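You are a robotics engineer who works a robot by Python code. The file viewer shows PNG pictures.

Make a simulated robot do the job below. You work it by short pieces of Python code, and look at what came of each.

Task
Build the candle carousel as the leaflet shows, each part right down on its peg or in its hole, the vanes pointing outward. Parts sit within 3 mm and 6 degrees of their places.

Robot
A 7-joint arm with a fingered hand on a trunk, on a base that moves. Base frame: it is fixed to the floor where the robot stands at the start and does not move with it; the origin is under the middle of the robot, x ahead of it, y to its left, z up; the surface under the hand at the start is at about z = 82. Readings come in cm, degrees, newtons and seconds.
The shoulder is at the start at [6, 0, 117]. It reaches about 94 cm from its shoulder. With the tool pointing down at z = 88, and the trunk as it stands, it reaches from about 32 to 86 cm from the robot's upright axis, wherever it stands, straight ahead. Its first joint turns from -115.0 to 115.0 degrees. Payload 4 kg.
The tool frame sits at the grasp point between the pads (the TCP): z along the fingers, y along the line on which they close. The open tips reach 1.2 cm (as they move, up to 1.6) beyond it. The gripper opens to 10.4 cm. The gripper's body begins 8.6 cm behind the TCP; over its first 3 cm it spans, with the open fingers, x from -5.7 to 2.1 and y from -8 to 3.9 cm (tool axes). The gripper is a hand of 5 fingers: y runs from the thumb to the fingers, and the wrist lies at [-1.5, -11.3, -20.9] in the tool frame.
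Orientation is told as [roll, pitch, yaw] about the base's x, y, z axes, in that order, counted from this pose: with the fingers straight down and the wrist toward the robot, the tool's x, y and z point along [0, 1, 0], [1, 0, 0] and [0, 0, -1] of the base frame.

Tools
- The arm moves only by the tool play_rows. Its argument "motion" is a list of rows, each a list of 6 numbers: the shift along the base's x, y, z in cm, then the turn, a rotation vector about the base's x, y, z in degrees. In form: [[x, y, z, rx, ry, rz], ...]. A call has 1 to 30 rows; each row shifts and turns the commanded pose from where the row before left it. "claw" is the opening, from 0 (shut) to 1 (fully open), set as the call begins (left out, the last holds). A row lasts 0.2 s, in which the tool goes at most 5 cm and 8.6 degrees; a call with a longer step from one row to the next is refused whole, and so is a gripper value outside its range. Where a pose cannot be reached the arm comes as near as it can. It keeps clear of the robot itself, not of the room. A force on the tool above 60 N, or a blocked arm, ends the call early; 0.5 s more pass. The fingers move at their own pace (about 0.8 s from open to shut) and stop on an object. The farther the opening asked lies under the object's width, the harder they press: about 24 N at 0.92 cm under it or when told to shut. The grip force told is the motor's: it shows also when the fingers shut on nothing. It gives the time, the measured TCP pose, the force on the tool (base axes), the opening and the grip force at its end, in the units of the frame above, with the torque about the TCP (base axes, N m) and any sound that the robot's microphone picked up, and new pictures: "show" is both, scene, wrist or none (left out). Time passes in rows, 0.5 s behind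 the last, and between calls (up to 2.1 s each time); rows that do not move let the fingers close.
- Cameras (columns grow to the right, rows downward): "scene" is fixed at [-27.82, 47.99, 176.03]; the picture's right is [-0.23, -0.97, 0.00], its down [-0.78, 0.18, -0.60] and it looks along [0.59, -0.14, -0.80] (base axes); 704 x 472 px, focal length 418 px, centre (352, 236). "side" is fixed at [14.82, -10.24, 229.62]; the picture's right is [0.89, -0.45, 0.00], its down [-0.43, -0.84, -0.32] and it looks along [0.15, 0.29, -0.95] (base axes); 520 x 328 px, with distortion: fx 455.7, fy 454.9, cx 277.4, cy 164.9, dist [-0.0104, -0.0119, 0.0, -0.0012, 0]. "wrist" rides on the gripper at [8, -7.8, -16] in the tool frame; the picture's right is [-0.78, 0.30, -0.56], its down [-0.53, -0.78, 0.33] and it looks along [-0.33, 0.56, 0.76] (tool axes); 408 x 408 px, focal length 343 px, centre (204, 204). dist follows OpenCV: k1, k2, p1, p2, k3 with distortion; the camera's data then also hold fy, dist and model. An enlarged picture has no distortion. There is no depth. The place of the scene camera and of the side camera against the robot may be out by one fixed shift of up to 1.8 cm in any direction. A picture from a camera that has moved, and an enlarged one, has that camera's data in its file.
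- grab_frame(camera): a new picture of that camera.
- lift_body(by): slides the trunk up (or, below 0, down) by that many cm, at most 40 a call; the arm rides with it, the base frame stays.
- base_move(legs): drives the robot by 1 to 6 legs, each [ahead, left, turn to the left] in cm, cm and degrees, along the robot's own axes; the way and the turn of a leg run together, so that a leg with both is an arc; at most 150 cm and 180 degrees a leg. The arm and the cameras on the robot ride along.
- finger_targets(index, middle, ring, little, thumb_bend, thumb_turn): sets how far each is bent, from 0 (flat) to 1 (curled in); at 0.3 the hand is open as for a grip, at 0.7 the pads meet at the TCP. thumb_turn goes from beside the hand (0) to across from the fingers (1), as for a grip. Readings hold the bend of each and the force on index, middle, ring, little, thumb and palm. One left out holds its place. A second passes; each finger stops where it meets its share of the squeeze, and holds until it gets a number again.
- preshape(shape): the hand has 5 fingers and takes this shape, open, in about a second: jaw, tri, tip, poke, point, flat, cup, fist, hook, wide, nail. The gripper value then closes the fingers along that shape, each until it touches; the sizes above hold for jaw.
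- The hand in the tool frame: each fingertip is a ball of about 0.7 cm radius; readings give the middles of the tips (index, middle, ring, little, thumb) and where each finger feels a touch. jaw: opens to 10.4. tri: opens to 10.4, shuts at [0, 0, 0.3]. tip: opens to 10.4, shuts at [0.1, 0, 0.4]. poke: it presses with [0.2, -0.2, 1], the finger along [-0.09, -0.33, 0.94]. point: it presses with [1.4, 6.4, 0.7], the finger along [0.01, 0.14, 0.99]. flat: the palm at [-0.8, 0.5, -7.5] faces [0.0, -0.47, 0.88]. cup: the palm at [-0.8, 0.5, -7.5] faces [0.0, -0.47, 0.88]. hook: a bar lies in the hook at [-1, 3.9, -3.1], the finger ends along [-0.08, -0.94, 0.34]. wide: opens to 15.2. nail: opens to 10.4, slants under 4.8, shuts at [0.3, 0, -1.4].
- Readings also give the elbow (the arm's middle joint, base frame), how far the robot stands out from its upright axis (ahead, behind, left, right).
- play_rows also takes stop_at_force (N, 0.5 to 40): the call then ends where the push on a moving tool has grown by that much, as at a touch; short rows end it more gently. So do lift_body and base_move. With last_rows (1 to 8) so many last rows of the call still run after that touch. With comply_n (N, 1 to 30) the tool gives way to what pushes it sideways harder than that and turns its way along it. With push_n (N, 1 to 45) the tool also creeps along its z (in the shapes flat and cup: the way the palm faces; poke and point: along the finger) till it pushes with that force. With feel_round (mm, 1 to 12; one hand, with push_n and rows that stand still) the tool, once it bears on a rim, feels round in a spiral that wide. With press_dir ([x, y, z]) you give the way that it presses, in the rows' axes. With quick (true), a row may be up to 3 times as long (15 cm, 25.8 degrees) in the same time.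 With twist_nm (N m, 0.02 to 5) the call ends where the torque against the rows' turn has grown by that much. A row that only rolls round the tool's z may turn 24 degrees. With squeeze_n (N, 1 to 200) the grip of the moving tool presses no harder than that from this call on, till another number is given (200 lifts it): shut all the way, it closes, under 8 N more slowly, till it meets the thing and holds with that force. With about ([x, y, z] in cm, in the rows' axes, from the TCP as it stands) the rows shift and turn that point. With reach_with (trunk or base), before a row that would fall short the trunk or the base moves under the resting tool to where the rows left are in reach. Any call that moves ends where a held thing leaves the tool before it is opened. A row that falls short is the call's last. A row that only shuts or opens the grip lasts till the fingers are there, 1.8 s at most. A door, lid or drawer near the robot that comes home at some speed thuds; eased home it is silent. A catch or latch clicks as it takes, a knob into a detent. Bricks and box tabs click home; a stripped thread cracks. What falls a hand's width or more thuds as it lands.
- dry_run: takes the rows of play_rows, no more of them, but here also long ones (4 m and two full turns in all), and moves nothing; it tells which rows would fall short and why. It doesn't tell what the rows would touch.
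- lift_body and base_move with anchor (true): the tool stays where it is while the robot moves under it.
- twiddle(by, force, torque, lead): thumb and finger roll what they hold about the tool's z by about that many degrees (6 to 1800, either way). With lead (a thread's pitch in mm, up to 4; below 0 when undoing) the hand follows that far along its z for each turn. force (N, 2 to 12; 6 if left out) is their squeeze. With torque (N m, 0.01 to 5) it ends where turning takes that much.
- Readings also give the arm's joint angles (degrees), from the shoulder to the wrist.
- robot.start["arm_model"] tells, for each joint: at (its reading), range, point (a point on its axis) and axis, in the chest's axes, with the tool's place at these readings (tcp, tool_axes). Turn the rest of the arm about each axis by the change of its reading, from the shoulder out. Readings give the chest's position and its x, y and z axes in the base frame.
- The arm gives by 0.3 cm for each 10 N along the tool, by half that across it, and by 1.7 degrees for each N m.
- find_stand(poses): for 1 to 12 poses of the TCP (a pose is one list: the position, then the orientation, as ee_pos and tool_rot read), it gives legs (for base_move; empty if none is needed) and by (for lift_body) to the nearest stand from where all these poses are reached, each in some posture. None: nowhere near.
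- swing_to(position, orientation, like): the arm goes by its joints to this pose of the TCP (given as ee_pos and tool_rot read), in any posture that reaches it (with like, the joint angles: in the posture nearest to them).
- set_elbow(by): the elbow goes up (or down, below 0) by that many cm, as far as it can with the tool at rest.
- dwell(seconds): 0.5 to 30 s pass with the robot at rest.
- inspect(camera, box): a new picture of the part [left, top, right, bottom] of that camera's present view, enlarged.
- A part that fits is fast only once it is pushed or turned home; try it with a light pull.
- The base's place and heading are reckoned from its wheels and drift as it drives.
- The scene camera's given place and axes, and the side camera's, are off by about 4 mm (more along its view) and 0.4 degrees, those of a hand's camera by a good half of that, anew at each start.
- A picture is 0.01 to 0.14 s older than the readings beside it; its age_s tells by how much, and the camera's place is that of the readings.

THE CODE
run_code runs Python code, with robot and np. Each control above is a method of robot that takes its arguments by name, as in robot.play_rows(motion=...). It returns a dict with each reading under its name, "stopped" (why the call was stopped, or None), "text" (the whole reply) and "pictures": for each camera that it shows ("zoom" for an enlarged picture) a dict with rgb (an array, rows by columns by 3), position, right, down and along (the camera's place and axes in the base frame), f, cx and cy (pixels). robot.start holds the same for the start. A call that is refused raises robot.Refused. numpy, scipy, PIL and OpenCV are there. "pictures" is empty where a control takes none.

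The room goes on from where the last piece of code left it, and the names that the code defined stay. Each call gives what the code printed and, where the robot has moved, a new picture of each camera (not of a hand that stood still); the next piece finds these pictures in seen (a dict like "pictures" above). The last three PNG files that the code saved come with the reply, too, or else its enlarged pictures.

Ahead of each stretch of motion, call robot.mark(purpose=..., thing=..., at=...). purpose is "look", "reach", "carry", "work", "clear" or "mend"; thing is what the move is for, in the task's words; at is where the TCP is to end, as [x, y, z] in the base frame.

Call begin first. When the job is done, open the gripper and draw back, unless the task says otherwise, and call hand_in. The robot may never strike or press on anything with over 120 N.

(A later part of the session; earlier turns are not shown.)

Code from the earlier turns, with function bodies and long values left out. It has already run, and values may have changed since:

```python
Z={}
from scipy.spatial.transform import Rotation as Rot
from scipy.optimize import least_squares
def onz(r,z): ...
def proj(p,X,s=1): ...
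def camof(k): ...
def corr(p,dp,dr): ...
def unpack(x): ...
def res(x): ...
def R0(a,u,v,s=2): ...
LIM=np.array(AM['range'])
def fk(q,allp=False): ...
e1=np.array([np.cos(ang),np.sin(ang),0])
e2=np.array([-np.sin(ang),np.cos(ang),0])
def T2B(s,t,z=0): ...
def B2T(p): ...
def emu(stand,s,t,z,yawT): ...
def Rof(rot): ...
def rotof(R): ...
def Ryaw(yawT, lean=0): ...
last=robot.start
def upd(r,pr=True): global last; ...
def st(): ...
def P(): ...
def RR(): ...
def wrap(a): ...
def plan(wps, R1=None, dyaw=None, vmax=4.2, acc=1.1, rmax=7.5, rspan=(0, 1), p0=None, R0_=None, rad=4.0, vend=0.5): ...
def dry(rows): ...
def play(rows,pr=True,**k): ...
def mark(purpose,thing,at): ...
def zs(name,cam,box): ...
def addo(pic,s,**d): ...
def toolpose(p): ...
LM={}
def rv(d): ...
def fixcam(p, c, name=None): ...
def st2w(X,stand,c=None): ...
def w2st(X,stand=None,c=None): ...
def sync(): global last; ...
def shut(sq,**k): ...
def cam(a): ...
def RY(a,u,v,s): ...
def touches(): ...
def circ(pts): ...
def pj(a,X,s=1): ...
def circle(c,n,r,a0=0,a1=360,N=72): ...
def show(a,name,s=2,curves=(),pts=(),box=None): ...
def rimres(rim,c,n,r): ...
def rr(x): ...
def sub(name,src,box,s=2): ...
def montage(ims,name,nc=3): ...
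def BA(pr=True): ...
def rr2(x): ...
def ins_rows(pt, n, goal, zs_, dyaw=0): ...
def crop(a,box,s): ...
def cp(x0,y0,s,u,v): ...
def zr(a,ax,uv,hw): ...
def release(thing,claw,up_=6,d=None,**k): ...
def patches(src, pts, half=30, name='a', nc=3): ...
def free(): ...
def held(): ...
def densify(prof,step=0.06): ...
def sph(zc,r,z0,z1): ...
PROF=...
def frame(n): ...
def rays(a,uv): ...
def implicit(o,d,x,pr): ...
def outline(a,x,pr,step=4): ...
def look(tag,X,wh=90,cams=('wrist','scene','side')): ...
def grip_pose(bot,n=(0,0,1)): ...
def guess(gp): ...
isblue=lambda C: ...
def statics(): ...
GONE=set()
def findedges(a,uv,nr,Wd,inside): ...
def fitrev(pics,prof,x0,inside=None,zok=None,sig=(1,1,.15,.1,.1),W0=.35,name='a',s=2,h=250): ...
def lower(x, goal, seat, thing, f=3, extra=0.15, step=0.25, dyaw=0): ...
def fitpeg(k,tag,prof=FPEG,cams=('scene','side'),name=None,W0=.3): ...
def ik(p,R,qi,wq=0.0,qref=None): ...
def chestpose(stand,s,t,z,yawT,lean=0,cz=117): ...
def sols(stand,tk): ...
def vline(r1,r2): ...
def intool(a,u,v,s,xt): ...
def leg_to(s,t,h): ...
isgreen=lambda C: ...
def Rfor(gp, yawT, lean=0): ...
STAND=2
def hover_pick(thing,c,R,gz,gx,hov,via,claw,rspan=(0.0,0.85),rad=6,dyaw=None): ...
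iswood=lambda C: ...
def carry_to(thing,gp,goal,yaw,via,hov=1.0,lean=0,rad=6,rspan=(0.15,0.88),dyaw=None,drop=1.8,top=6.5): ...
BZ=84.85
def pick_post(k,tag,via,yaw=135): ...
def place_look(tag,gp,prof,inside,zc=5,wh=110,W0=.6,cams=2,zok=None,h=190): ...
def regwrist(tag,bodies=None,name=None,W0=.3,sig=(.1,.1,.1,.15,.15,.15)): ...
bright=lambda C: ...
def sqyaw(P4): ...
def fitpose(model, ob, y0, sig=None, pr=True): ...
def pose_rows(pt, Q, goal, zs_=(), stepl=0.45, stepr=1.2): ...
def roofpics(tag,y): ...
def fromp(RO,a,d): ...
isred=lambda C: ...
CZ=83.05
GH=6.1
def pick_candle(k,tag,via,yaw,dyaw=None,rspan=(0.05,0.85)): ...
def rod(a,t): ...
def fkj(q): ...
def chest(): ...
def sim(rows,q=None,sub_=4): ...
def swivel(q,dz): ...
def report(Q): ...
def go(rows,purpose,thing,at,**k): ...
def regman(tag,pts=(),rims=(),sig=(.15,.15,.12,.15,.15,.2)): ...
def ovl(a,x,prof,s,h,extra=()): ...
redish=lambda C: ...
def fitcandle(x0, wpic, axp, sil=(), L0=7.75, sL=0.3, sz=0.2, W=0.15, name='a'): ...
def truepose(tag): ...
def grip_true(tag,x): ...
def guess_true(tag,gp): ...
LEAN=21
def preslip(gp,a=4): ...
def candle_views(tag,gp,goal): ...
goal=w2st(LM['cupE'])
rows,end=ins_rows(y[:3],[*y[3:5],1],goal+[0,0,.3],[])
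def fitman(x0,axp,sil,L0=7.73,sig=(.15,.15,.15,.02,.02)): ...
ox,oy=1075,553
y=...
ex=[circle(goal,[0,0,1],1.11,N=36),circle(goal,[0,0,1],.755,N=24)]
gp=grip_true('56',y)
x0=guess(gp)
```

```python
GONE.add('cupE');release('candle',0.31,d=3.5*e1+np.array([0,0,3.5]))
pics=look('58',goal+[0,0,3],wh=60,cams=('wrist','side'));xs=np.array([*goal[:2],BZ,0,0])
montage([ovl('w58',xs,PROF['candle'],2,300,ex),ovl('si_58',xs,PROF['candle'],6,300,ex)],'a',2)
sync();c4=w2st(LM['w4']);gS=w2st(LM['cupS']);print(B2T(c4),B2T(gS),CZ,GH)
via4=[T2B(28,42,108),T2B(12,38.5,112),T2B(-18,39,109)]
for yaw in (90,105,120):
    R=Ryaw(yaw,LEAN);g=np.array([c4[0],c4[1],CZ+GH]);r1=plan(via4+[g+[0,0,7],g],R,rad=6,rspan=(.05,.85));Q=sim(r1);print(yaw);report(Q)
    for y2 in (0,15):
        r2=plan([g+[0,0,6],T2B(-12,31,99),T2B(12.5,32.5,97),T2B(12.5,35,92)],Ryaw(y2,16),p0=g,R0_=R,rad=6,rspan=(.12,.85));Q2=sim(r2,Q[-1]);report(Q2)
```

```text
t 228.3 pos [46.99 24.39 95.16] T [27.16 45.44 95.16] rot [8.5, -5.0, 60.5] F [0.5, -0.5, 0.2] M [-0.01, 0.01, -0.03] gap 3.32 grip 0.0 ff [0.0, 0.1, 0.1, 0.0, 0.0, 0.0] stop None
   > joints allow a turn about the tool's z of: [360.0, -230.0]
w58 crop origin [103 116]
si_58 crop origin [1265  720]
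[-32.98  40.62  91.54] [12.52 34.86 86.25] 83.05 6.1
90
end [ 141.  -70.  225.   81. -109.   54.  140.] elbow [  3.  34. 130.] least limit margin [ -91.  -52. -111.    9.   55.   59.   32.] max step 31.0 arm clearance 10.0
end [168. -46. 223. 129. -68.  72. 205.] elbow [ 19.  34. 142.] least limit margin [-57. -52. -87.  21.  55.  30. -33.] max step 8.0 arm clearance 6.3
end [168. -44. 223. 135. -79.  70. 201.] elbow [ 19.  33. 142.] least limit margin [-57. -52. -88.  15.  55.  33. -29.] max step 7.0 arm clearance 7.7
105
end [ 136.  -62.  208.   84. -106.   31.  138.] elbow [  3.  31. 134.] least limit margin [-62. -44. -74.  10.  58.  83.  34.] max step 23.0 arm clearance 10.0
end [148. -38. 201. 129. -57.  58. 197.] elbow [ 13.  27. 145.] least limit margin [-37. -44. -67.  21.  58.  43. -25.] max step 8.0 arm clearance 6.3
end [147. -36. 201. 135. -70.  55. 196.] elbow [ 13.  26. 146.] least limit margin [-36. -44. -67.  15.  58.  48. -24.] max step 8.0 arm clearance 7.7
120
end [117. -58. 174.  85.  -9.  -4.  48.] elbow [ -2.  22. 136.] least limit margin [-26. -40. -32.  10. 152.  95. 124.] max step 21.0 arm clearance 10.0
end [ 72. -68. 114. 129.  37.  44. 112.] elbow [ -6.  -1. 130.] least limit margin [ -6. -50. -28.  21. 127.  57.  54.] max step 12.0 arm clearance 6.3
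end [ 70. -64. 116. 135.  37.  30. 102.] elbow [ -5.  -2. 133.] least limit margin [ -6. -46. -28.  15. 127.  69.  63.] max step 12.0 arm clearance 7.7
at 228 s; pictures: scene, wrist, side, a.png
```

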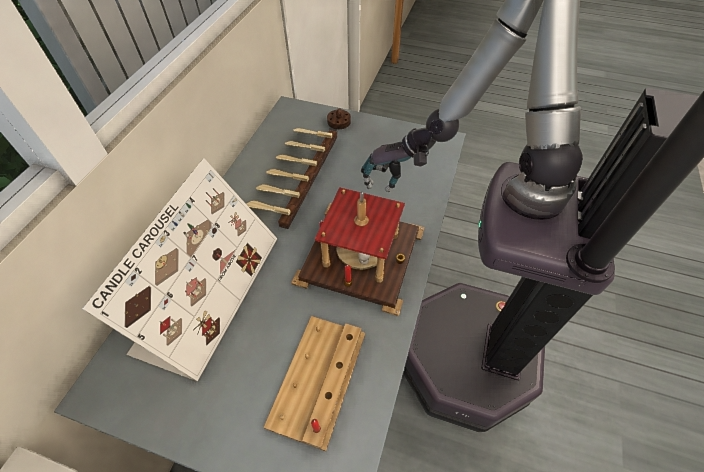

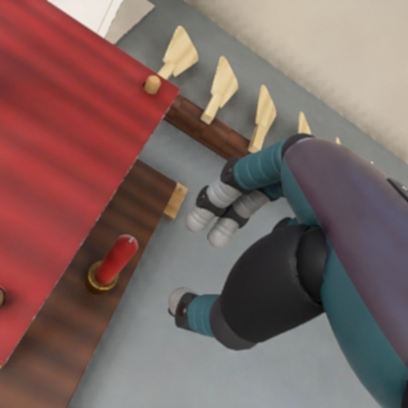

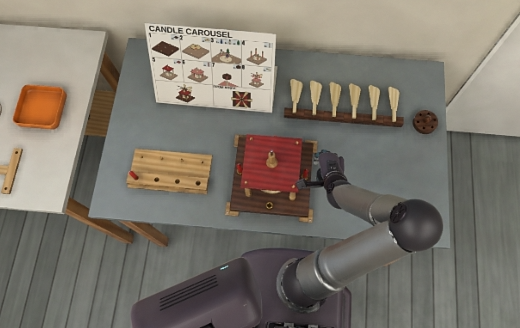

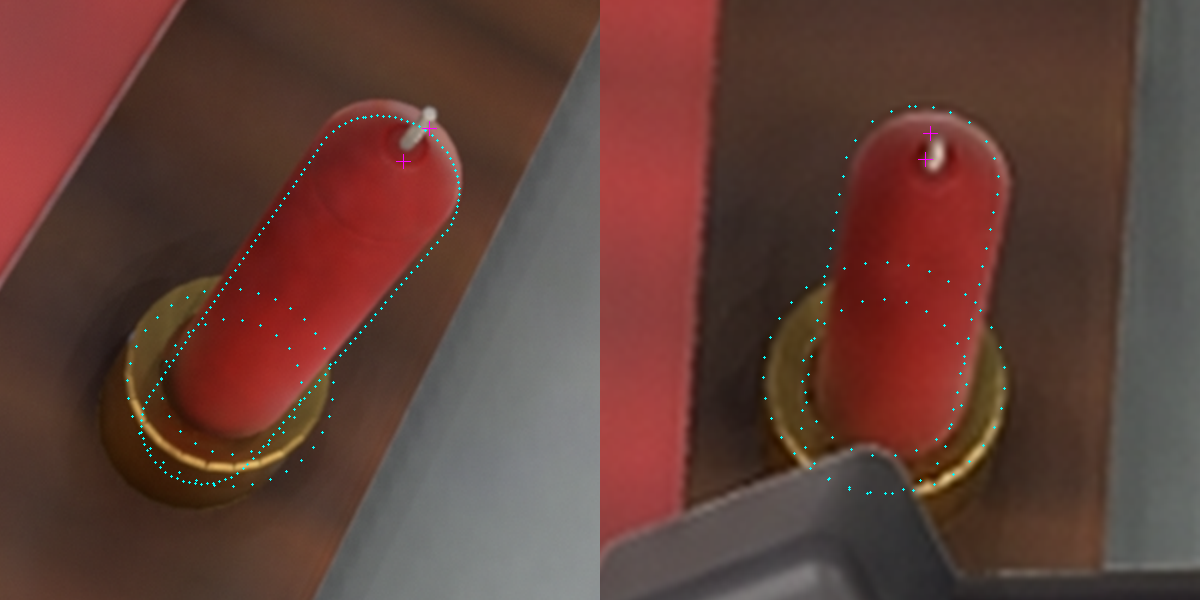

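```python
print(LIM.T,last['joint angles'],chest()[0],B2T(chest()[0]))
for via4 in ([T2B(28,53,104),T2B(12,55,105),T2B(-20,48,104)],[T2B(28,55,103),T2B(10,58,104),T2B(-20,50,103)]):
  for yaw in (90,110):
    R=Ryaw(yaw,LEAN);g=np.array([c4[0],c4[1],CZ+GH]);r1=plan(via4+[g+[0,0,7],g],R,rad=7,rspan=(.25,.85));Q=sim(r1);print(yaw);report(Q)
    for y2 in (0,15):
        r2=plan([g+[0,0,6],T2B(-12,31,99),T2B(12.5,32.5,97),T2B(12.5,35,92)],Ryaw(y2,16),p0=g,R0_=R,rad=6,rspan=(.12,.85));Q2=sim(r2,Q[-1]);report(Q2)
```

```text
[[-112.  -18. -147.    2. -164. -115. -172.]
 [ 112.  155.  147.  152.  164.  115.  172.]] [61.9, 37.2, 46.5, 138.2, -2.9, -20.2, -26.5] [ 22.25 -10.19 117.24] [ 24.29   3.02 117.24]
90
end [-99.  74. -52.  81.  51.  16.  49.] elbow [ -9.   4. 127.] least limit margin [ 12.  35.  91.  14. 113.  95. 123.] max step 20.0 arm clearance 6.5
end [-113.   81.  -74.  129.   53.   54.   99.] elbow [ -7.  -5. 123.] least limit margin [-20.  74.  63.  21. 111.  48.  66.] max step 9.0 arm clearance 6.3
end [-115.   76.  -71.  135.   56.   40.   86.] elbow [ -6.  -6. 126.] least limit margin [-22.  79.  64.  15. 108.  59.  77.] max step 8.0 arm clearance 7.7
110
end [-73.  59. -17.  85.  41.  -2.  15.] elbow [ -4.  17. 135.] least limit margin [ 35.  35.  95.  14. 122.  95. 146.] max step 19.0 arm clearance 6.5
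end [-113.   83.  -75.  129.   54.   55.   98.] elbow [ -8.  -5. 122.] least limit margin [-22.  66.  62.  21. 110.  47.  68.] max step 12.0 arm clearance 6.3
end [-116.   78.  -72.  135.   59.   42.   84.] elbow [ -6.  -6. 124.] least limit margin [-23.  66.  63.  15. 105.  58.  79.] max step 12.0 arm clearance 7.7
90
end [-98.  73. -52.  81.  50.  16.  50.] elbow [ -9.   4. 127.] least limit margin [ 13.  40.  92.  14. 114.  95. 122.] max step 17.0 arm clearance 6.0
end [-112.   81.  -74.  129.   52.   54.  100.] elbow [ -7.  -4. 123.] least limit margin [-20.  74.  63.  21. 112.  48.  66.] max step 8.0 arm clearance 6.3
end [-115.   76.  -71.  135.   55.   39.   87.] elbow [ -6.  -6. 126.] least limit margin [-22.  79.  64.  15. 109.  59.  76.] max step 8.0 arm clearance 7.7
110
end [-73.  59. -17.  85.  41.  -2.  16.] elbow [ -4.  17. 135.] least limit margin [ 36.  40.  98.  14. 122.  95. 146.] max step 16.0 arm clearance 6.0
end [-113.   83.  -75.  129.   54.   55.   98.] elbow [ -7.  -5. 122.] least limit margin [-22.  66.  62.  21. 110.  47.  68.] max step 12.0 arm clearance 6.3
end [-116.   78.  -72.  135.   58.   42.   84.] elbow [ -6.  -6. 124.] least limit margin [-23.  66.  63.  15. 106.  58.  79.] max step 12.0 arm clearance 7.7
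at 228 s; pictures: none, as the robot has not moved
```

```python
def coarse(rows,k):
    out=[]
    for i in range(0,len(rows),k):
        b=np.array(rows[i:i+k]);Q=Rot.identity()
        for r in b: Q=Rot.from_rotvec(np.radians(r[3:]))*Q
        out.append([*map(float,b[:,:3].sum(0)),*map(float,np.degrees(Q.as_rotvec()))])
    return out
via4=[T2B(28,55,103),T2B(10,57,104),T2B(-20,49,103)]
for yaw in (110,125):
  R=Ryaw(yaw,LEAN);r1=plan(via4+[g+[0,0,7],g],R,rad=7,rspan=(.1,.85));Q=sim(r1);report(Q)
  for y2 in (5,):
    r2=plan([g+[0,0,6],T2B(-12,31,99),T2B(12.5,32.5,97),T2B(12.5,35,91)],Ryaw(y2,16),p0=g,R0_=R,rad=6,rspan=(.12,.85));Q2=sim(r2,Q[-1]);report(Q2)
    d=robot.dry_run(motion=coarse(r1,3)+coarse(r2,2));print(len(r1),len(r2),d['text'],[k for k in d])
print(Q[::3].round());print(Q2[::2].round())
```

```text
end [-74.  59. -18.  85.  37.  -2.  20.] elbow [ -4.  17. 135.] least limit margin [ 36.  41.  98.  14. 127.  95. 146.] max step 11.0 arm clearance 5.9
end [-113.   81.  -72.  131.   56.   49.   95.] elbow [ -7.  -5. 123.] least limit margin [-22.  66.  63.  19. 108.  53.  71.] max step 12.0 arm clearance 6.2
23 21 every row is in reach
fingertips at the last pose, as now bent (base frame): [[31.6, 22.9, 90.9], [30.8, 21.4, 90.4], [26.6, 19.9, 95.6], [25.9, 18.8, 96.0], [26.9, 24.2, 90.8]] ['stopped', 'text', 'every row is in reach', 'fingertips at the last pose, as now bent (base frame)', 'pictures']
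end [-54.  58.   5.  84.  20.  -4.   7.] elbow [  0.  26. 136.] least limit margin [ 50.  43.  98.  14. 143.  95. 146.] max step 9.0 arm clearance 6.0
end [-114.   84.  -73.  131.   58.   51.   93.] elbow [ -7.  -6. 121.] least limit margin [-23.  58.  62.  19. 106.  51.  74.] max step 15.0 arm clearance 6.2
23 23 every row is in reach
fingertips at the last pose, as now bent (base frame): [[31.6, 22.9, 90.9], [30.8, 21.4, 90.4], [26.6, 19.9, 95.6], [25.9, 18.8, 96.0], [26.9, 24.2, 90.7]] ['stopped', 'text', 'every row is in reach', 'fingertips at the last pose, as now bent (base frame)', 'pictures']
[[ 62.  37.  46. 138.  -3. -20. -26.]
 [ 60.  32.  49. 130.   1.  -9. -24.]
 [ 38.  26.  40. 120.   8.   0. -18.]
 [ 12.  26.  29. 115.  13.   2. -12.]
 [ -9.  28.  21. 110.  16.   3.  -7.]
 [-28.  34.  14. 101.  17.   6.  -2.]
 [-43.  42.   9.  92.  18.   5.   3.]
 [-55.  54.   4.  85.  21.  -1.   7.]]
[[ -54.   58.    5.   84.   20.   -4.    7.]
 [ -55.   54.    4.   85.   21.   -1.    7.]
 [ -61.   43.   -4.   98.   26.   -3.   12.]
 [ -86.   40.  -28.  110.   42.   -4.   19.]
 [-114.   49.  -57.  116.   55.    8.   32.]
 [-129.   63.  -74.  119.   55.   24.   53.]
 [-135.   71.  -81.  121.   51.   38.   70.]
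 [-135.   76.  -84.  122.   49.   49.   82.]
 [-133.   79.  -85.  123.   47.   57.   91.]
 [-129.   80.  -85.  126.   46.   63.   97.]
 [-122.   80.  -83.  132.   49.   60.   96.]
 [-116.   83.  -75.  131.   57.   52.   93.]]
at 228 s; pictures: scene, wrist, side
```

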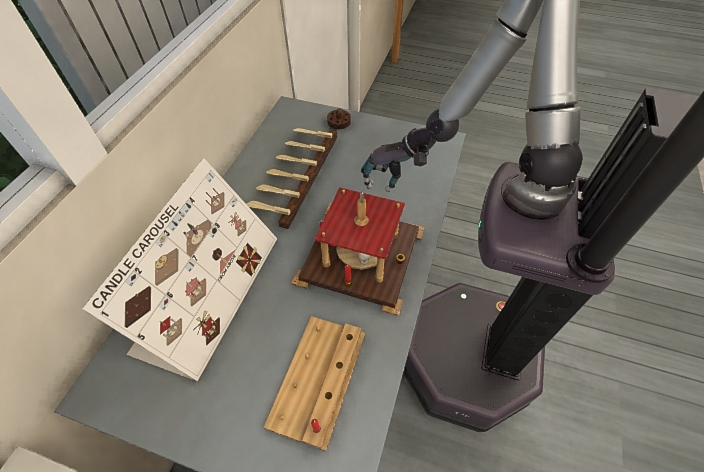

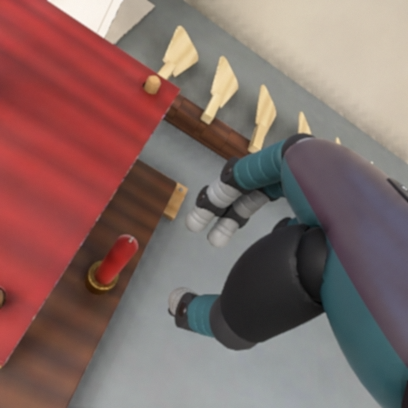

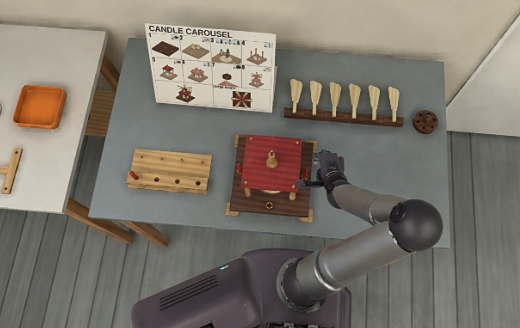

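```python
gp=pick_candle('w4','59',via4,118,rspan=(.1,.85));print(gp,last['finger forces'],last['touch'])
```

```text
t 234.3 pos [-6.42 51.59 93.61] T [-32.57  40.52  93.61] rot [21.1, 0.1, 86.3] F [0.9, 0.4, 0.1] M [0.04, -0.03, 0.01] gap 3.42 grip 0.0 ff [0.0, 0.0, 0.1, 0.1, 0.0, 0.0] stop None
   > joints allow a turn about the tool's z of: [120.0, -150.0]
hover [-6.57 51.8  93.5 ] [-6.41 51.69 93.49] [21.15  0.06 86.34] [-63.8, 51.6, -6.9, 87.3, 24.1, -0.3, 17.0] [10.59, 17.99, 138.7]
fit [-6.66 52.   83.05] tilt [-0.  0.] sd [0.02 0.04 0.03] [0.18 0.23] [('w59', 29)] dil [-0.] cost 1.2
seen off by [0.06 0.12]
[-6.52 51.9  89.5 ] [-6.55 51.96 89.63]
fit [-6.6  51.96 83.05] tilt [-0.04  0.01] sd [0.02 0.04 0.03] [0.18 0.23] [('w59b', 44)] dil [-0.01] cost 3.9
in tool [-0.11 -0.    0.47]
t 237.8 pos [-6.62 51.94 89.52] T [-32.93  40.71  89.52] rot [20.9, 0.0, 86.3] F [-0.3, 0.3, 0.0] M [0.02, -0.02, 0.0] gap 0.54 grip 6.9 ff [2.5, 3.7, 0.0, 0.0, 5.7, 0.1] stop None
   > mean force: [0.06, -0.04, 0.18]
   > touch: [[0.56, 0.51, 0.27], [-0.47, 0.62, 0.74], -, -, [0.06, -0.57, 0.31]]
   > joints allow a turn about the tool's z of: [110.0, -150.0]
[[ 0.81  0.86  0.39]
 [-0.82  1.03  0.35]
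 [-0.06 -1.17  0.3 ]]
fit [-6.76 51.91 83.05] tilt [ 0.65 -0.81] sd [0.04 0.14 0.03] [0.4  1.17] [('w59c', 35)] dil [-0.01] cost 4.3
(array([-2.14, -0.06,  6.21]), array([ 0.35, -0.01, -0.94])) [2.5, 3.7, 0.0, 0.0, 5.7, 0.1] [[0.56, 0.51, 0.27], [-0.47, 0.62, 0.74], None, None, [0.06, -0.57, 0.31]]
at 238 s; pictures: scene, wrist, side, b.png, c.png
```

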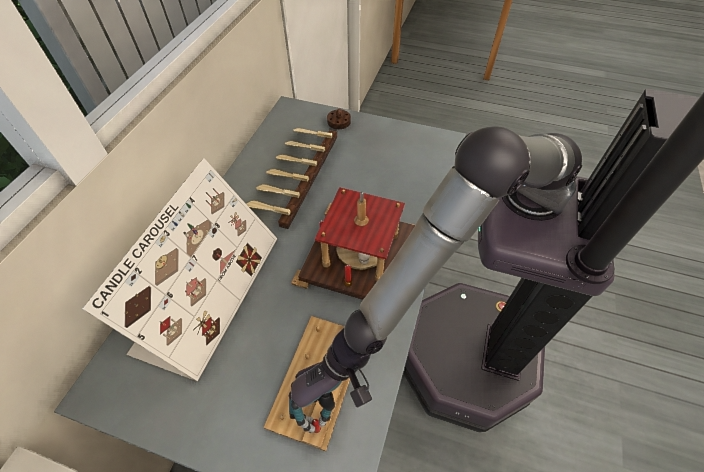

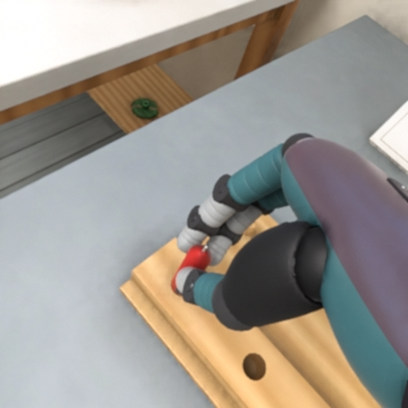

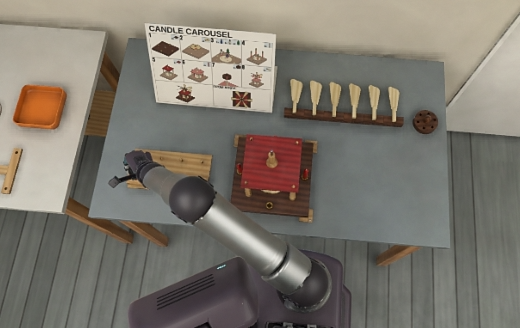

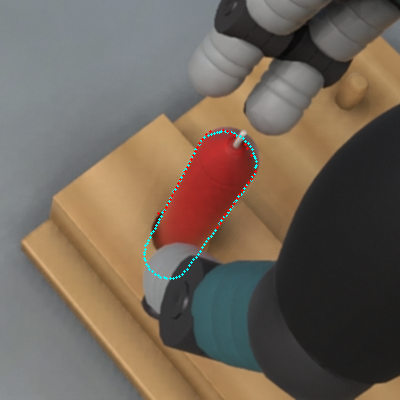

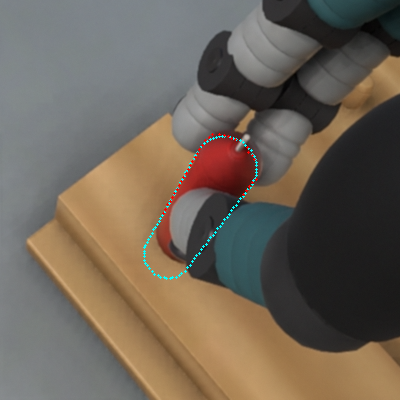

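```python
goal=w2st(LM['cupS']);gp=preslip(gp,4) if (preslip(gp,4)[1][0]<gp[1][0]) else preslip(gp,-4);print(gp);sync()
R=Rfor(gp,5,17);tgt=goal+[0,0,1.0]-R@gp[0];p=P()
rows=plan([p+[0,0,7.5],T2B(-10,31.5,97.5),tgt-3*e2-2*e1+[0,0,2],tgt],R,rad=4,vmax=3.6,acc=0.7,vend=0.3,rspan=(.2,.86))
Q=sim(rows);report(Q);print(len(rows),B2T(tgt),robot.dry_run(motion=coarse(rows,2))['text'])
# hand against roof and posts on the way
HP=np.array([[1.9,4.5,-4],[1.9,3,-1.5],[1.6,1,.4],[2.2,-5,-7],[2.2,-6.8,-9],[2.2,4.5,-8],[-2,4.5,-4],[-5.8,4,-6],[0,-4.5,-3]])
def trace(rows):
    p=P().copy();R=RR().copy();out=[]
    for r in rows: p=p+r[:3];R=rv(r[3:])@R;out.append((p,R))
    return out
def roofgap(X):
    s,t,z=B2T(X);return np.linalg.norm([max(abs(s-12.5)-8.4,0),max(abs(t-45.7)-8.4,0),max(abs(z-97.4)-.8,0)])
print([ (tuple(B2T(p).round()),round(min(roofgap(p+R@h) for h in HP),1)) for p,R in trace(rows)][::2])
```

```text
(array([-1.73, -0.06,  6.34]), array([ 0.28, -0.01, -0.96]))
end [-116.   80.  -78.  133.   54.   52.   92.] elbow [ -7.  -6. 123.] least limit margin [-22.  57.  64.  19. 110.  51.  69.] max step 13.0 arm clearance 8.2
25 [12.69 34.75 93.82] every row is in reach
fingertips at the last pose, as now bent (base frame): [[30.2, 23.3, 93.6], [29.5, 21.8, 93.2], [26.5, 19.4, 98.8], [25.9, 18.4, 99.2], [27.9, 23.4, 93.5]]
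[((np.float64(-33.0), np.float64(41.0), np.float64(90.0)), np.float64(32.2)), ((np.float64(-33.0), np.float64(41.0), np.float64(94.0)), np.float64(32.1)), ((np.float64(-29.0), np.float64(39.0), np.float64(97.0)), np.float64(27.9)), ((np.float64(-23.0), np.float64(37.0), np.float64(97.0)), np.float64(20.8)), ((np.float64(-19.0), np.float64(35.0), np.float64(97.0)), np.float64(15.4)), ((np.float64(-15.0), np.float64(33.0), np.float64(97.0)), np.float64(11.2)), ((np.float64(-11.0), np.float64(32.0), np.float64(97.0)), np.float64(9.1)), ((np.float64(-7.0), np.float64(32.0), np.float64(97.0)), np.float64(7.8)), ((np.float64(-3.0), np.float64(32.0), np.float64(97.0)), np.float64(5.5)), ((np.float64(2.0), np.float64(32.0), np.float64(97.0)), np.float64(3.5)), ((np.float64(8.0), np.float64(32.0), np.float64(96.0)), np.float64(3.9)), ((np.float64(12.0), np.float64(33.0), np.float64(95.0)), np.float64(2.3)), ((np.float64(13.0), np.float64(35.0), np.float64(94.0)), np.float64(1.2))]
at 238 s; pictures: scene, wrist, side
```

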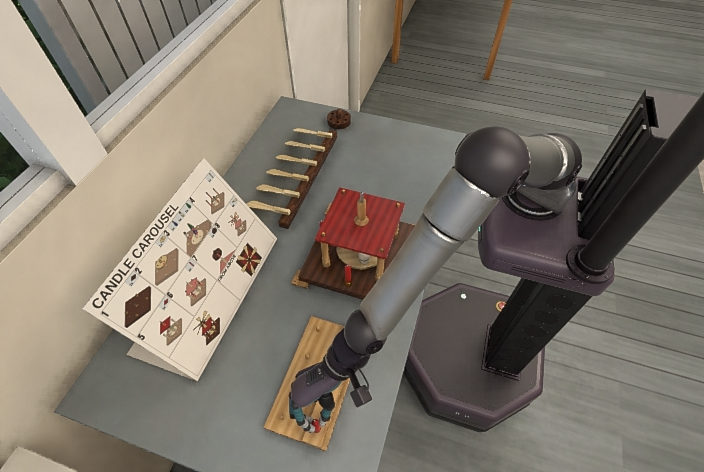

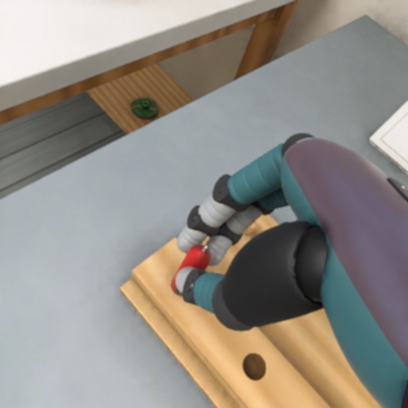

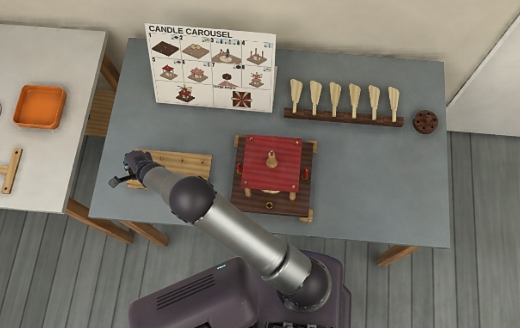

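```python
mark('carry','candle',tgt-[0,0,2.4]);play(rows);print(tgt,sync(),last['joint angles'],last['elbow'])
x0=candle_views('60',gp,goal)
```

```text
t 244.6 pos [28.96 22.8  93.69] T [12.66 34.62 93.69] rot [16.2, 0.7, -26.6] F [0.2, 0.8, -0.6] M [-0.03, 0.0, 0.03] gap 0.51 grip 6.4 ff [3.1, 4.3, 0.0, 0.0, 5.8, 0.1] stop None
   > touch: [[0.53, 0.53, 0.29], [-0.54, 0.59, 0.67], -, -, [0.06, -0.63, 0.26]]
   > joints allow a turn about the tool's z of: [210.0, -30.0]
[29.06 22.89 93.82] [29.05 22.76 93.81] [-37.6, 31.7, 14.8, 132.6, 123.8, -54.2, 11.7] [23.4, 13.31, 147.16]
sc_60 crop origin [834 394]
si_60 crop origin [1056  558]
[29.   22.92 87.24 -0.    0.  ] [28.97 23.08 86.25]
at 245 s; pictures: scene, wrist, side, a.png, b.png
```

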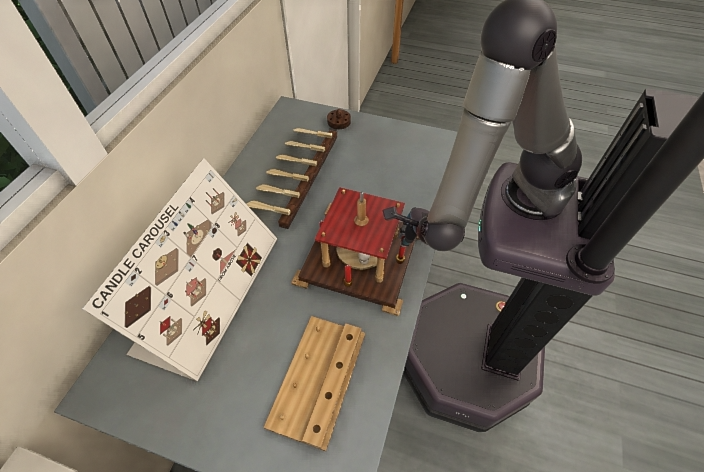

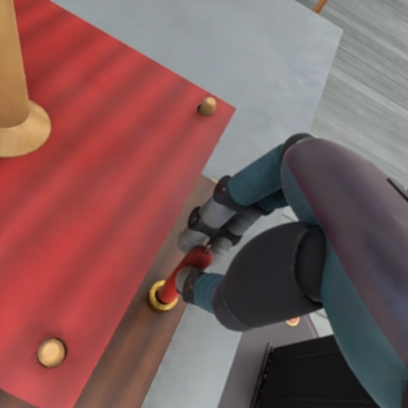

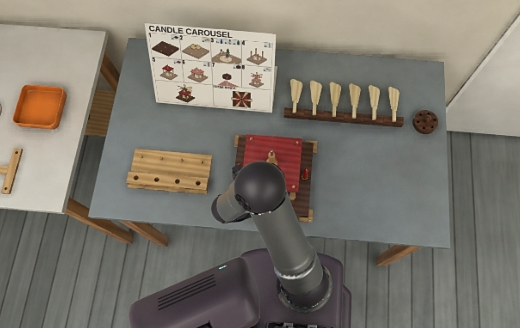

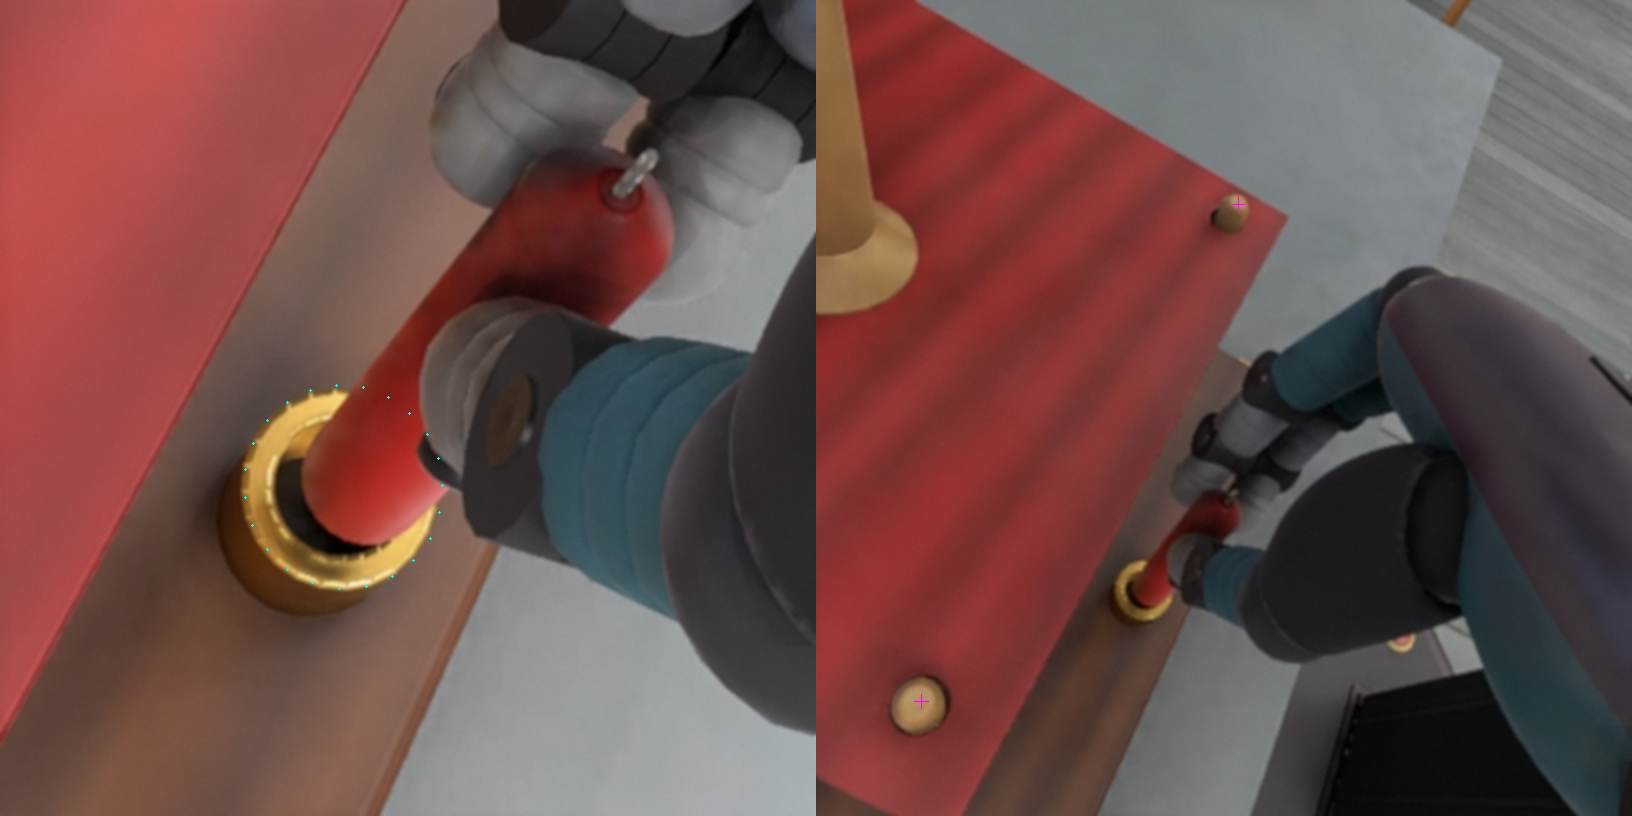

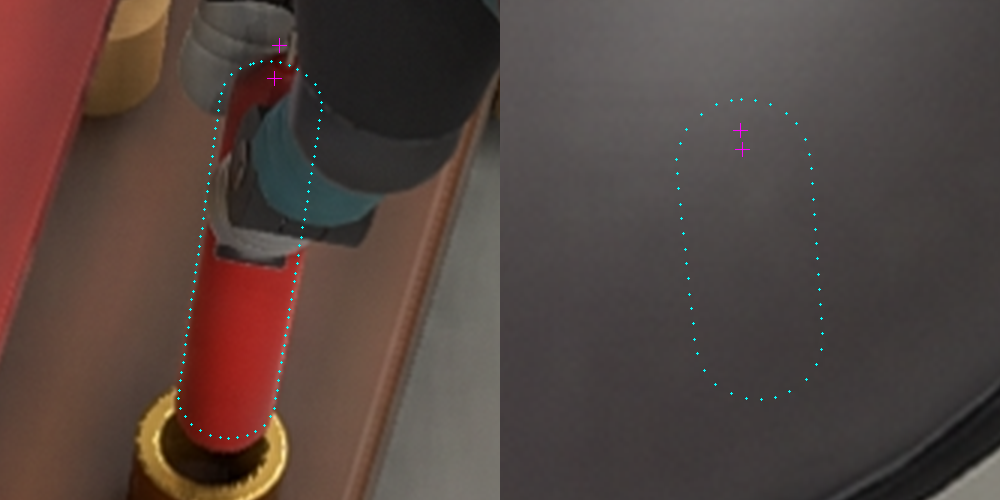

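```python
regman('60',[('w60_f','tSE',(419,207),2),('w60_f','tSW',(104,705),2)],[('w60','cupS',1.11,[(241,480),(250,440),(280,408),(320,392),(252,530),(290,573),(340,590),(385,578),(420,545),(434,515)],2)])
x0=guess_true('60',gp);ox,oy=834,394
print(pj('sc_60',goal,3)-[ox,oy])
y=fitcandle(x0,'w60',[('w60',0,620,190,2),('w60',.75,652,154,2)],sil=[('sc_60',ox+u,oy+v,3) for u,v in [(177,400),(190,310),(204,235),(272,420),(287,330),(298,260),(225,451),(195,440),(255,443)]],L0=7.73,sL=.03,name=None)
ex=[circle(goal,[0,0,1],1.11,N=36),circle(goal,[0,0,1],.755,N=24)];print(y[:3]-goal)
montage([ovl('w60',y[:5],PROF['candle'],2,300,ex),ovl('sc_60',y[:5],PROF['candle'],3,300,ex)],'a',2)
```

```text
wrist pose [-0.01 -0.03  0.14  0.    0.02 -0.08] res [ 0.4 -0.   0.2 -0.7 -0.2  0.8 -0.7 -1.6 -1.  -0.9  0.3 -0.4 -1.  -0.5]
[211.05 440.98]
fit [28.79 23.07 87.27] tilt [ 3.28 -2.75] L 7.739516751592429 sd [0.02 0.02 0.06 0.   0.   0.03] n 58 cost 5.2 [-0.7  0.4  0.2  0.9 -0.  -0.9  0.8 -0.2  0.6 -0.9  0.2 -0.2 -0.7  0.3 -0.5]
[-0.18 -0.02  1.02]
w60 crop origin [187  43]
sc_60 crop origin [787 342]
at 245 s; pictures: a.png
```

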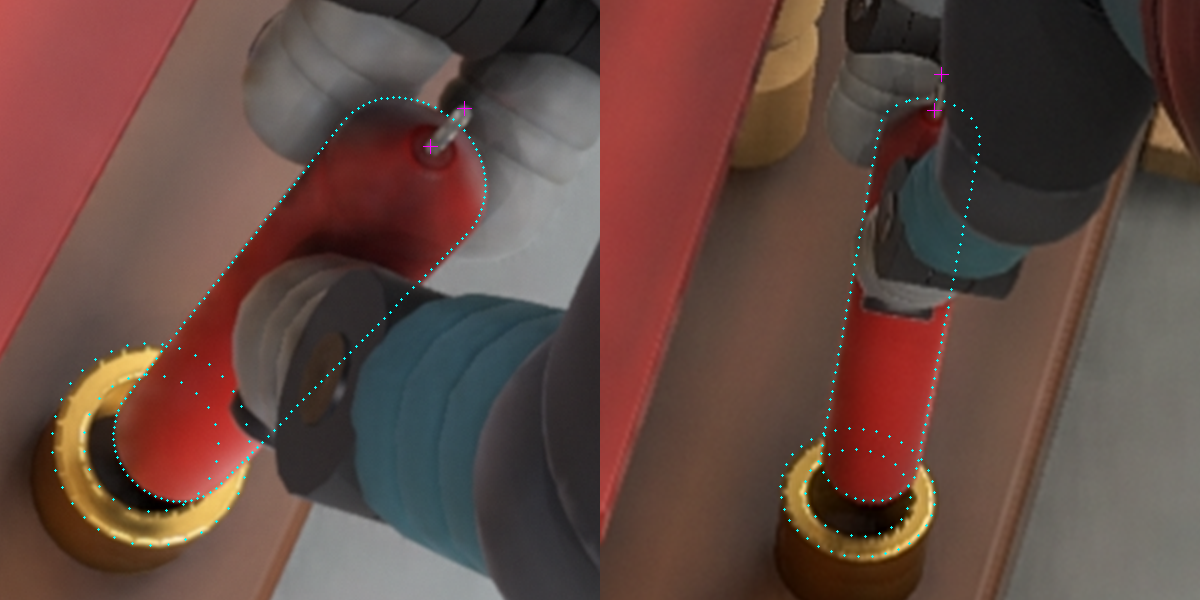

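```python
gp=grip_true('60',y);sync()
rows,end=ins_rows(y[:3],[*y[3:5],1],goal+[0,0,.28],[]);mark('carry','candle',end-[0,0,1.7]);play(rows,stop_at_force=3);sync()
x0=candle_views('61',gp,goal)
```

```text
t 245.7 pos [28.77 23.11 92.94] T [12.33 34.78 92.94] rot [15.3, -3.4, -26.7] F [0.6, 0.0, -0.3] M [0.0, -0.02, -0.01] gap 0.51 grip 6.2 ff [3.1, 4.3, 0.1, 0.0, 5.8, 0.0] stop None
   > touch: [[0.49, 0.68, 0.27], [-0.51, 0.6, 0.72], -, -, [-0.05, -0.57, 0.28]]
   > joints allow a turn about the tool's z of: [210.0, -30.0]
sc_61 crop origin [808 427]
si_61 crop origin [1058  552]
[29.11 23.21 86.33  0.   -0.  ] [28.97 23.08 86.25]
at 246 s; pictures: scene, wrist, side, a.png, b.png
```

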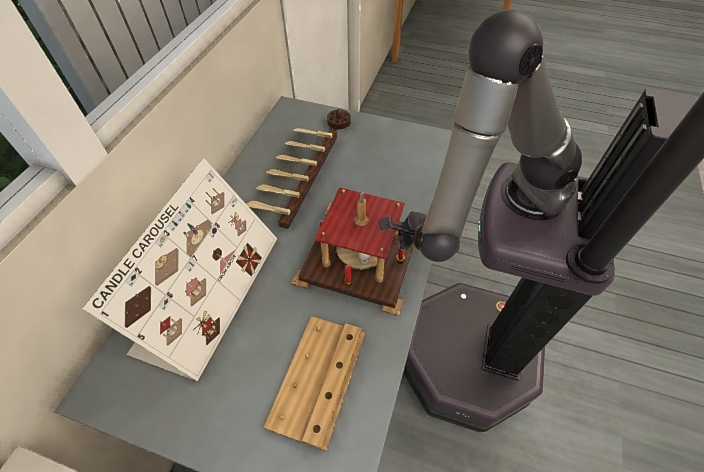

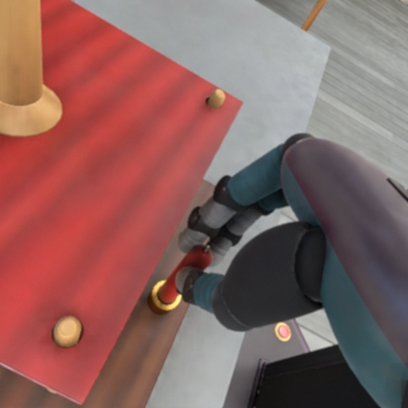

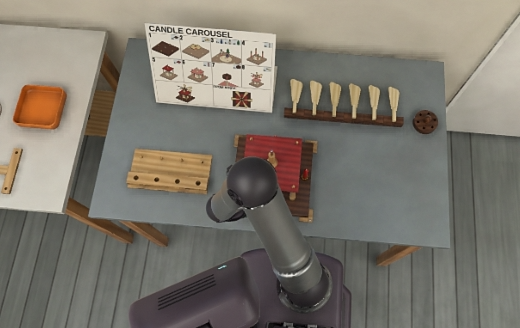

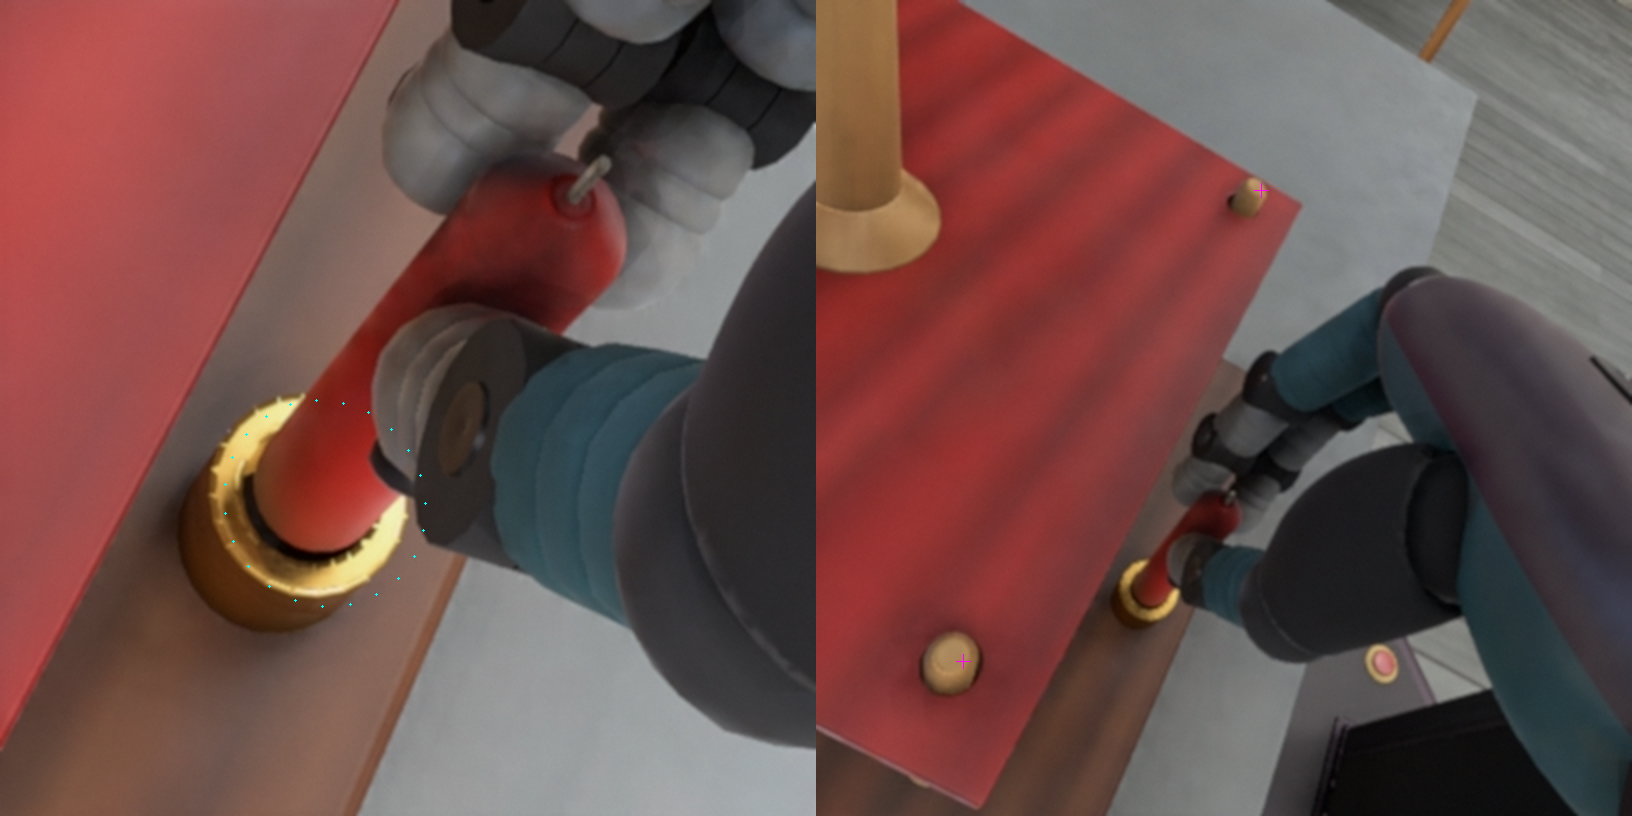

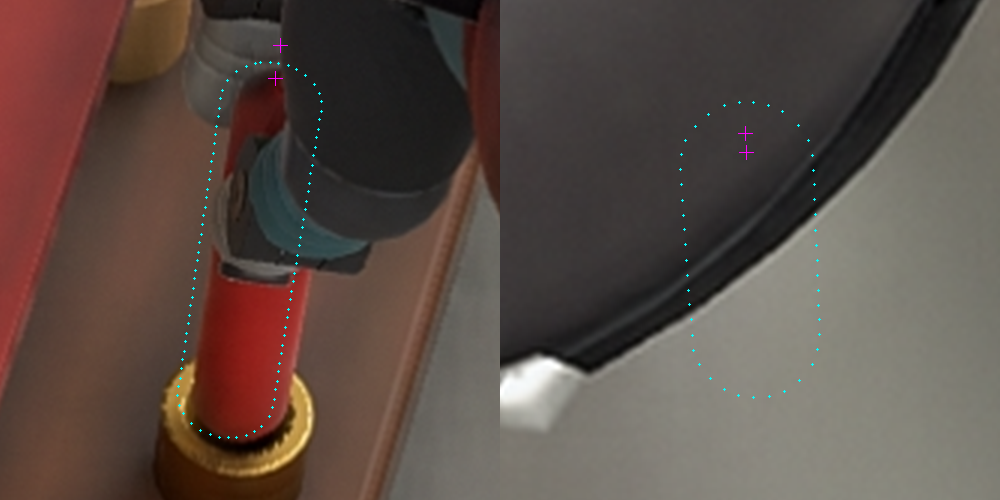

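```python
regman('61',[('w61_f','tSE',(439,188),2),('w61_f','tSW',(136,655),2)],[('w61','cupS',1.11,[(211,490),(222,445),(255,410),(300,394),(222,540),(260,582),(310,597),(355,586),(392,550),(407,510)],2)])
x0=guess_true('61',gp);ox,oy=808,427
y=fitcandle(x0,'w61',[('w61',0,573,198,2),('w61',.75,605,162,2)],sil=[('sc_61',ox+u,oy+v,3) for u,v in [(195,400),(203,320),(213,260),(291,410),(300,340),(308,280),(242,442),(215,432),(270,435)]],L0=7.73,sL=.03,name=None)
print(y[:3]-goal);assert np.linalg.norm(y[:2]-goal[:2])<.2
gp=grip_true('61',y);sync();lower(y[:5],goal,BZ,'candle',f=3,step=.22,extra=.25)
xs=np.array([*goal[:2],BZ,0,0]);pics=look('62',goal+[0,0,3],wh=60,cams=('wrist','scene'))
montage([ovl('w62',xs,PROF['candle'],2,300,ex),ovl('sc_62',xs,PROF['candle'],3,300,ex)],'a',2)
```

```text
wrist pose [-0.14 -0.12  0.14 -0.02  0.   -0.02] res [-0.1  1.   0.8  0.2 -1.2 -1.3 -1.7 -0.7 -0.3  0.1 -0.2 -1.1 -2.1 -1.2]
fit [28.99 23.05 86.37] tilt [ 0.21 -0.25] L 7.736037727964204 sd [0.03 0.02 0.07 0.   0.   0.03] n 56 cost 7.8 [-1.1  0.1 -0.3  1.4  0.5 -0.2  0.3 -0.8  0.4 -0.9  0.  -0.3 -0.8  0.2 -0.5]
[ 0.02 -0.04  0.12]
t 248.8 pos [28.77 23.15 91.4 ] T [12.31 34.81 91.4 ] rot [15.3, -3.6, -26.6] F [0.9, 0.6, 2.0] M [0.01, -0.02, -0.01] gap 0.57 grip 8.9 ff [3.2, 5.1, 0.0, 0.1, 8.1, 0.0] stop stopped in row 10: the force on the tool changed by as much as was asked; the commanded pose now lies on the row's line, as far along as the tool got
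   > touch: [[0.6, 0.57, 0.31], [-0.48, 0.46, 0.81], -, -, [0.05, -0.56, 0.28]]
   > joints allow a turn about the tool's z of: [220.0, -30.0]
   > stopped in row 10: the force on the tool changed by as much as was asked; the commanded pose now lies on the row's line, as far along as the tool got
end aimed [28.93 23.24 91.5 ] got [28.87 23.22 91.33] bottom z about 84.68 seat 84.85
w62 crop origin [108 120]
sc_62 crop origin [759 444]
at 249 s; pictures: scene, wrist, side, a.png
```

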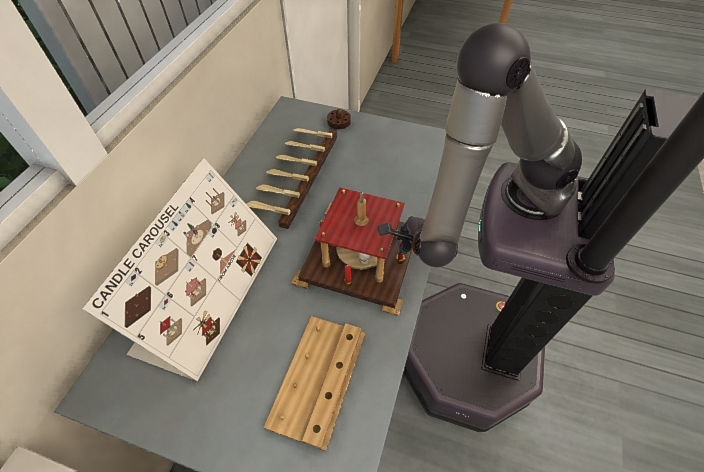

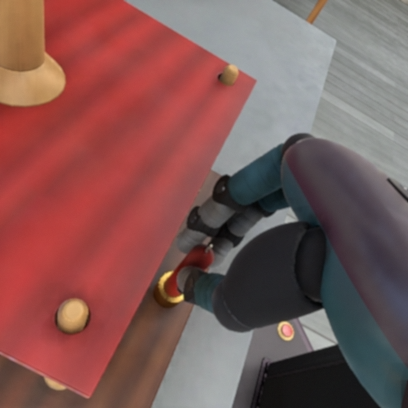

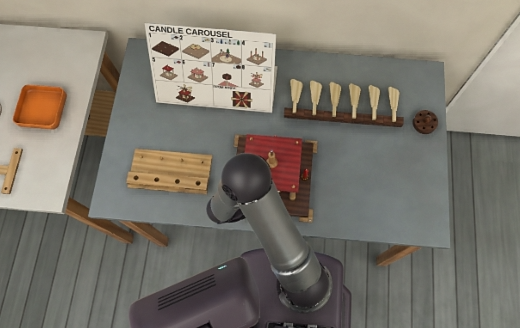

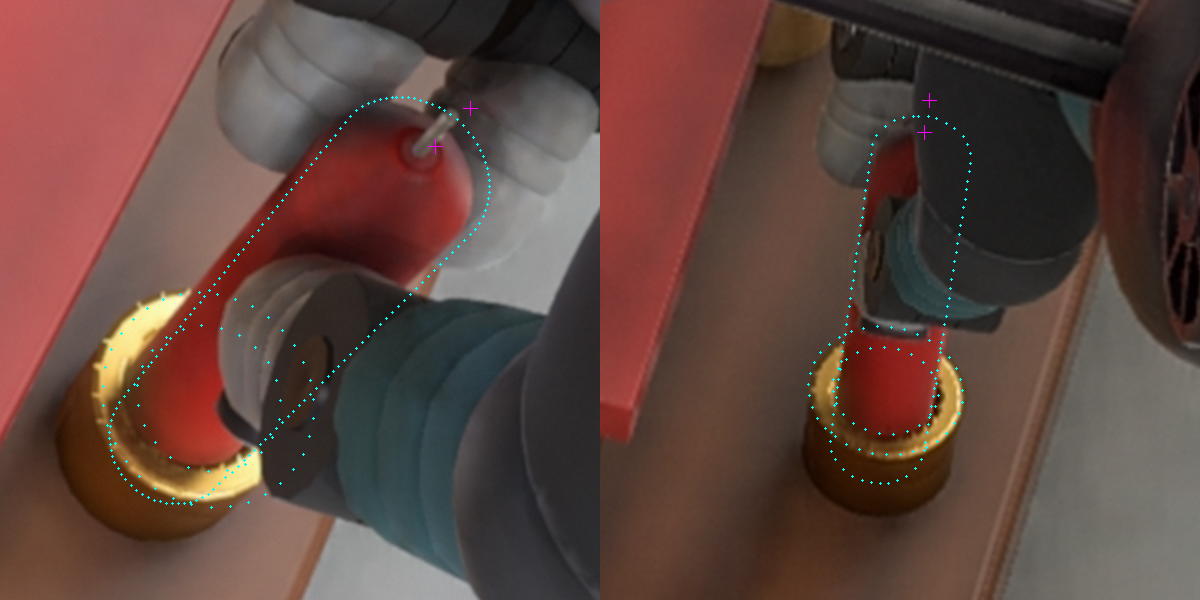

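```python
H5=np.array([w2st(LM['h%d'%i]) for i in range(1,6)]);print([B2T(h).round(2) for h in H5])
hc0=T2B(64.5,70.4,85)
pics=look('hub',hc0,cams=('scene','side'))
zs('lf1','side',[170,78,276,116]);zs('lf2','scene',[200,205,280,290])
montage([show(pics[0],None,2,pts=list(H5),box=[350,120,1050,820]),show(pics[1],None,3,pts=list(H5),box=[430,140,1130,840])],'a',2)
show('lf1','b',3);show('lf2','c',2)
```

```text
[array([65.6 , 73.45, 84.33]), array([62.65, 72.82, 84.34]), array([61.77, 69.91, 84.33]), array([63.76, 67.71, 84.33]), array([66.71, 68.37, 84.34])]
at 249 s; pictures: a.png, b.png, c.png
```

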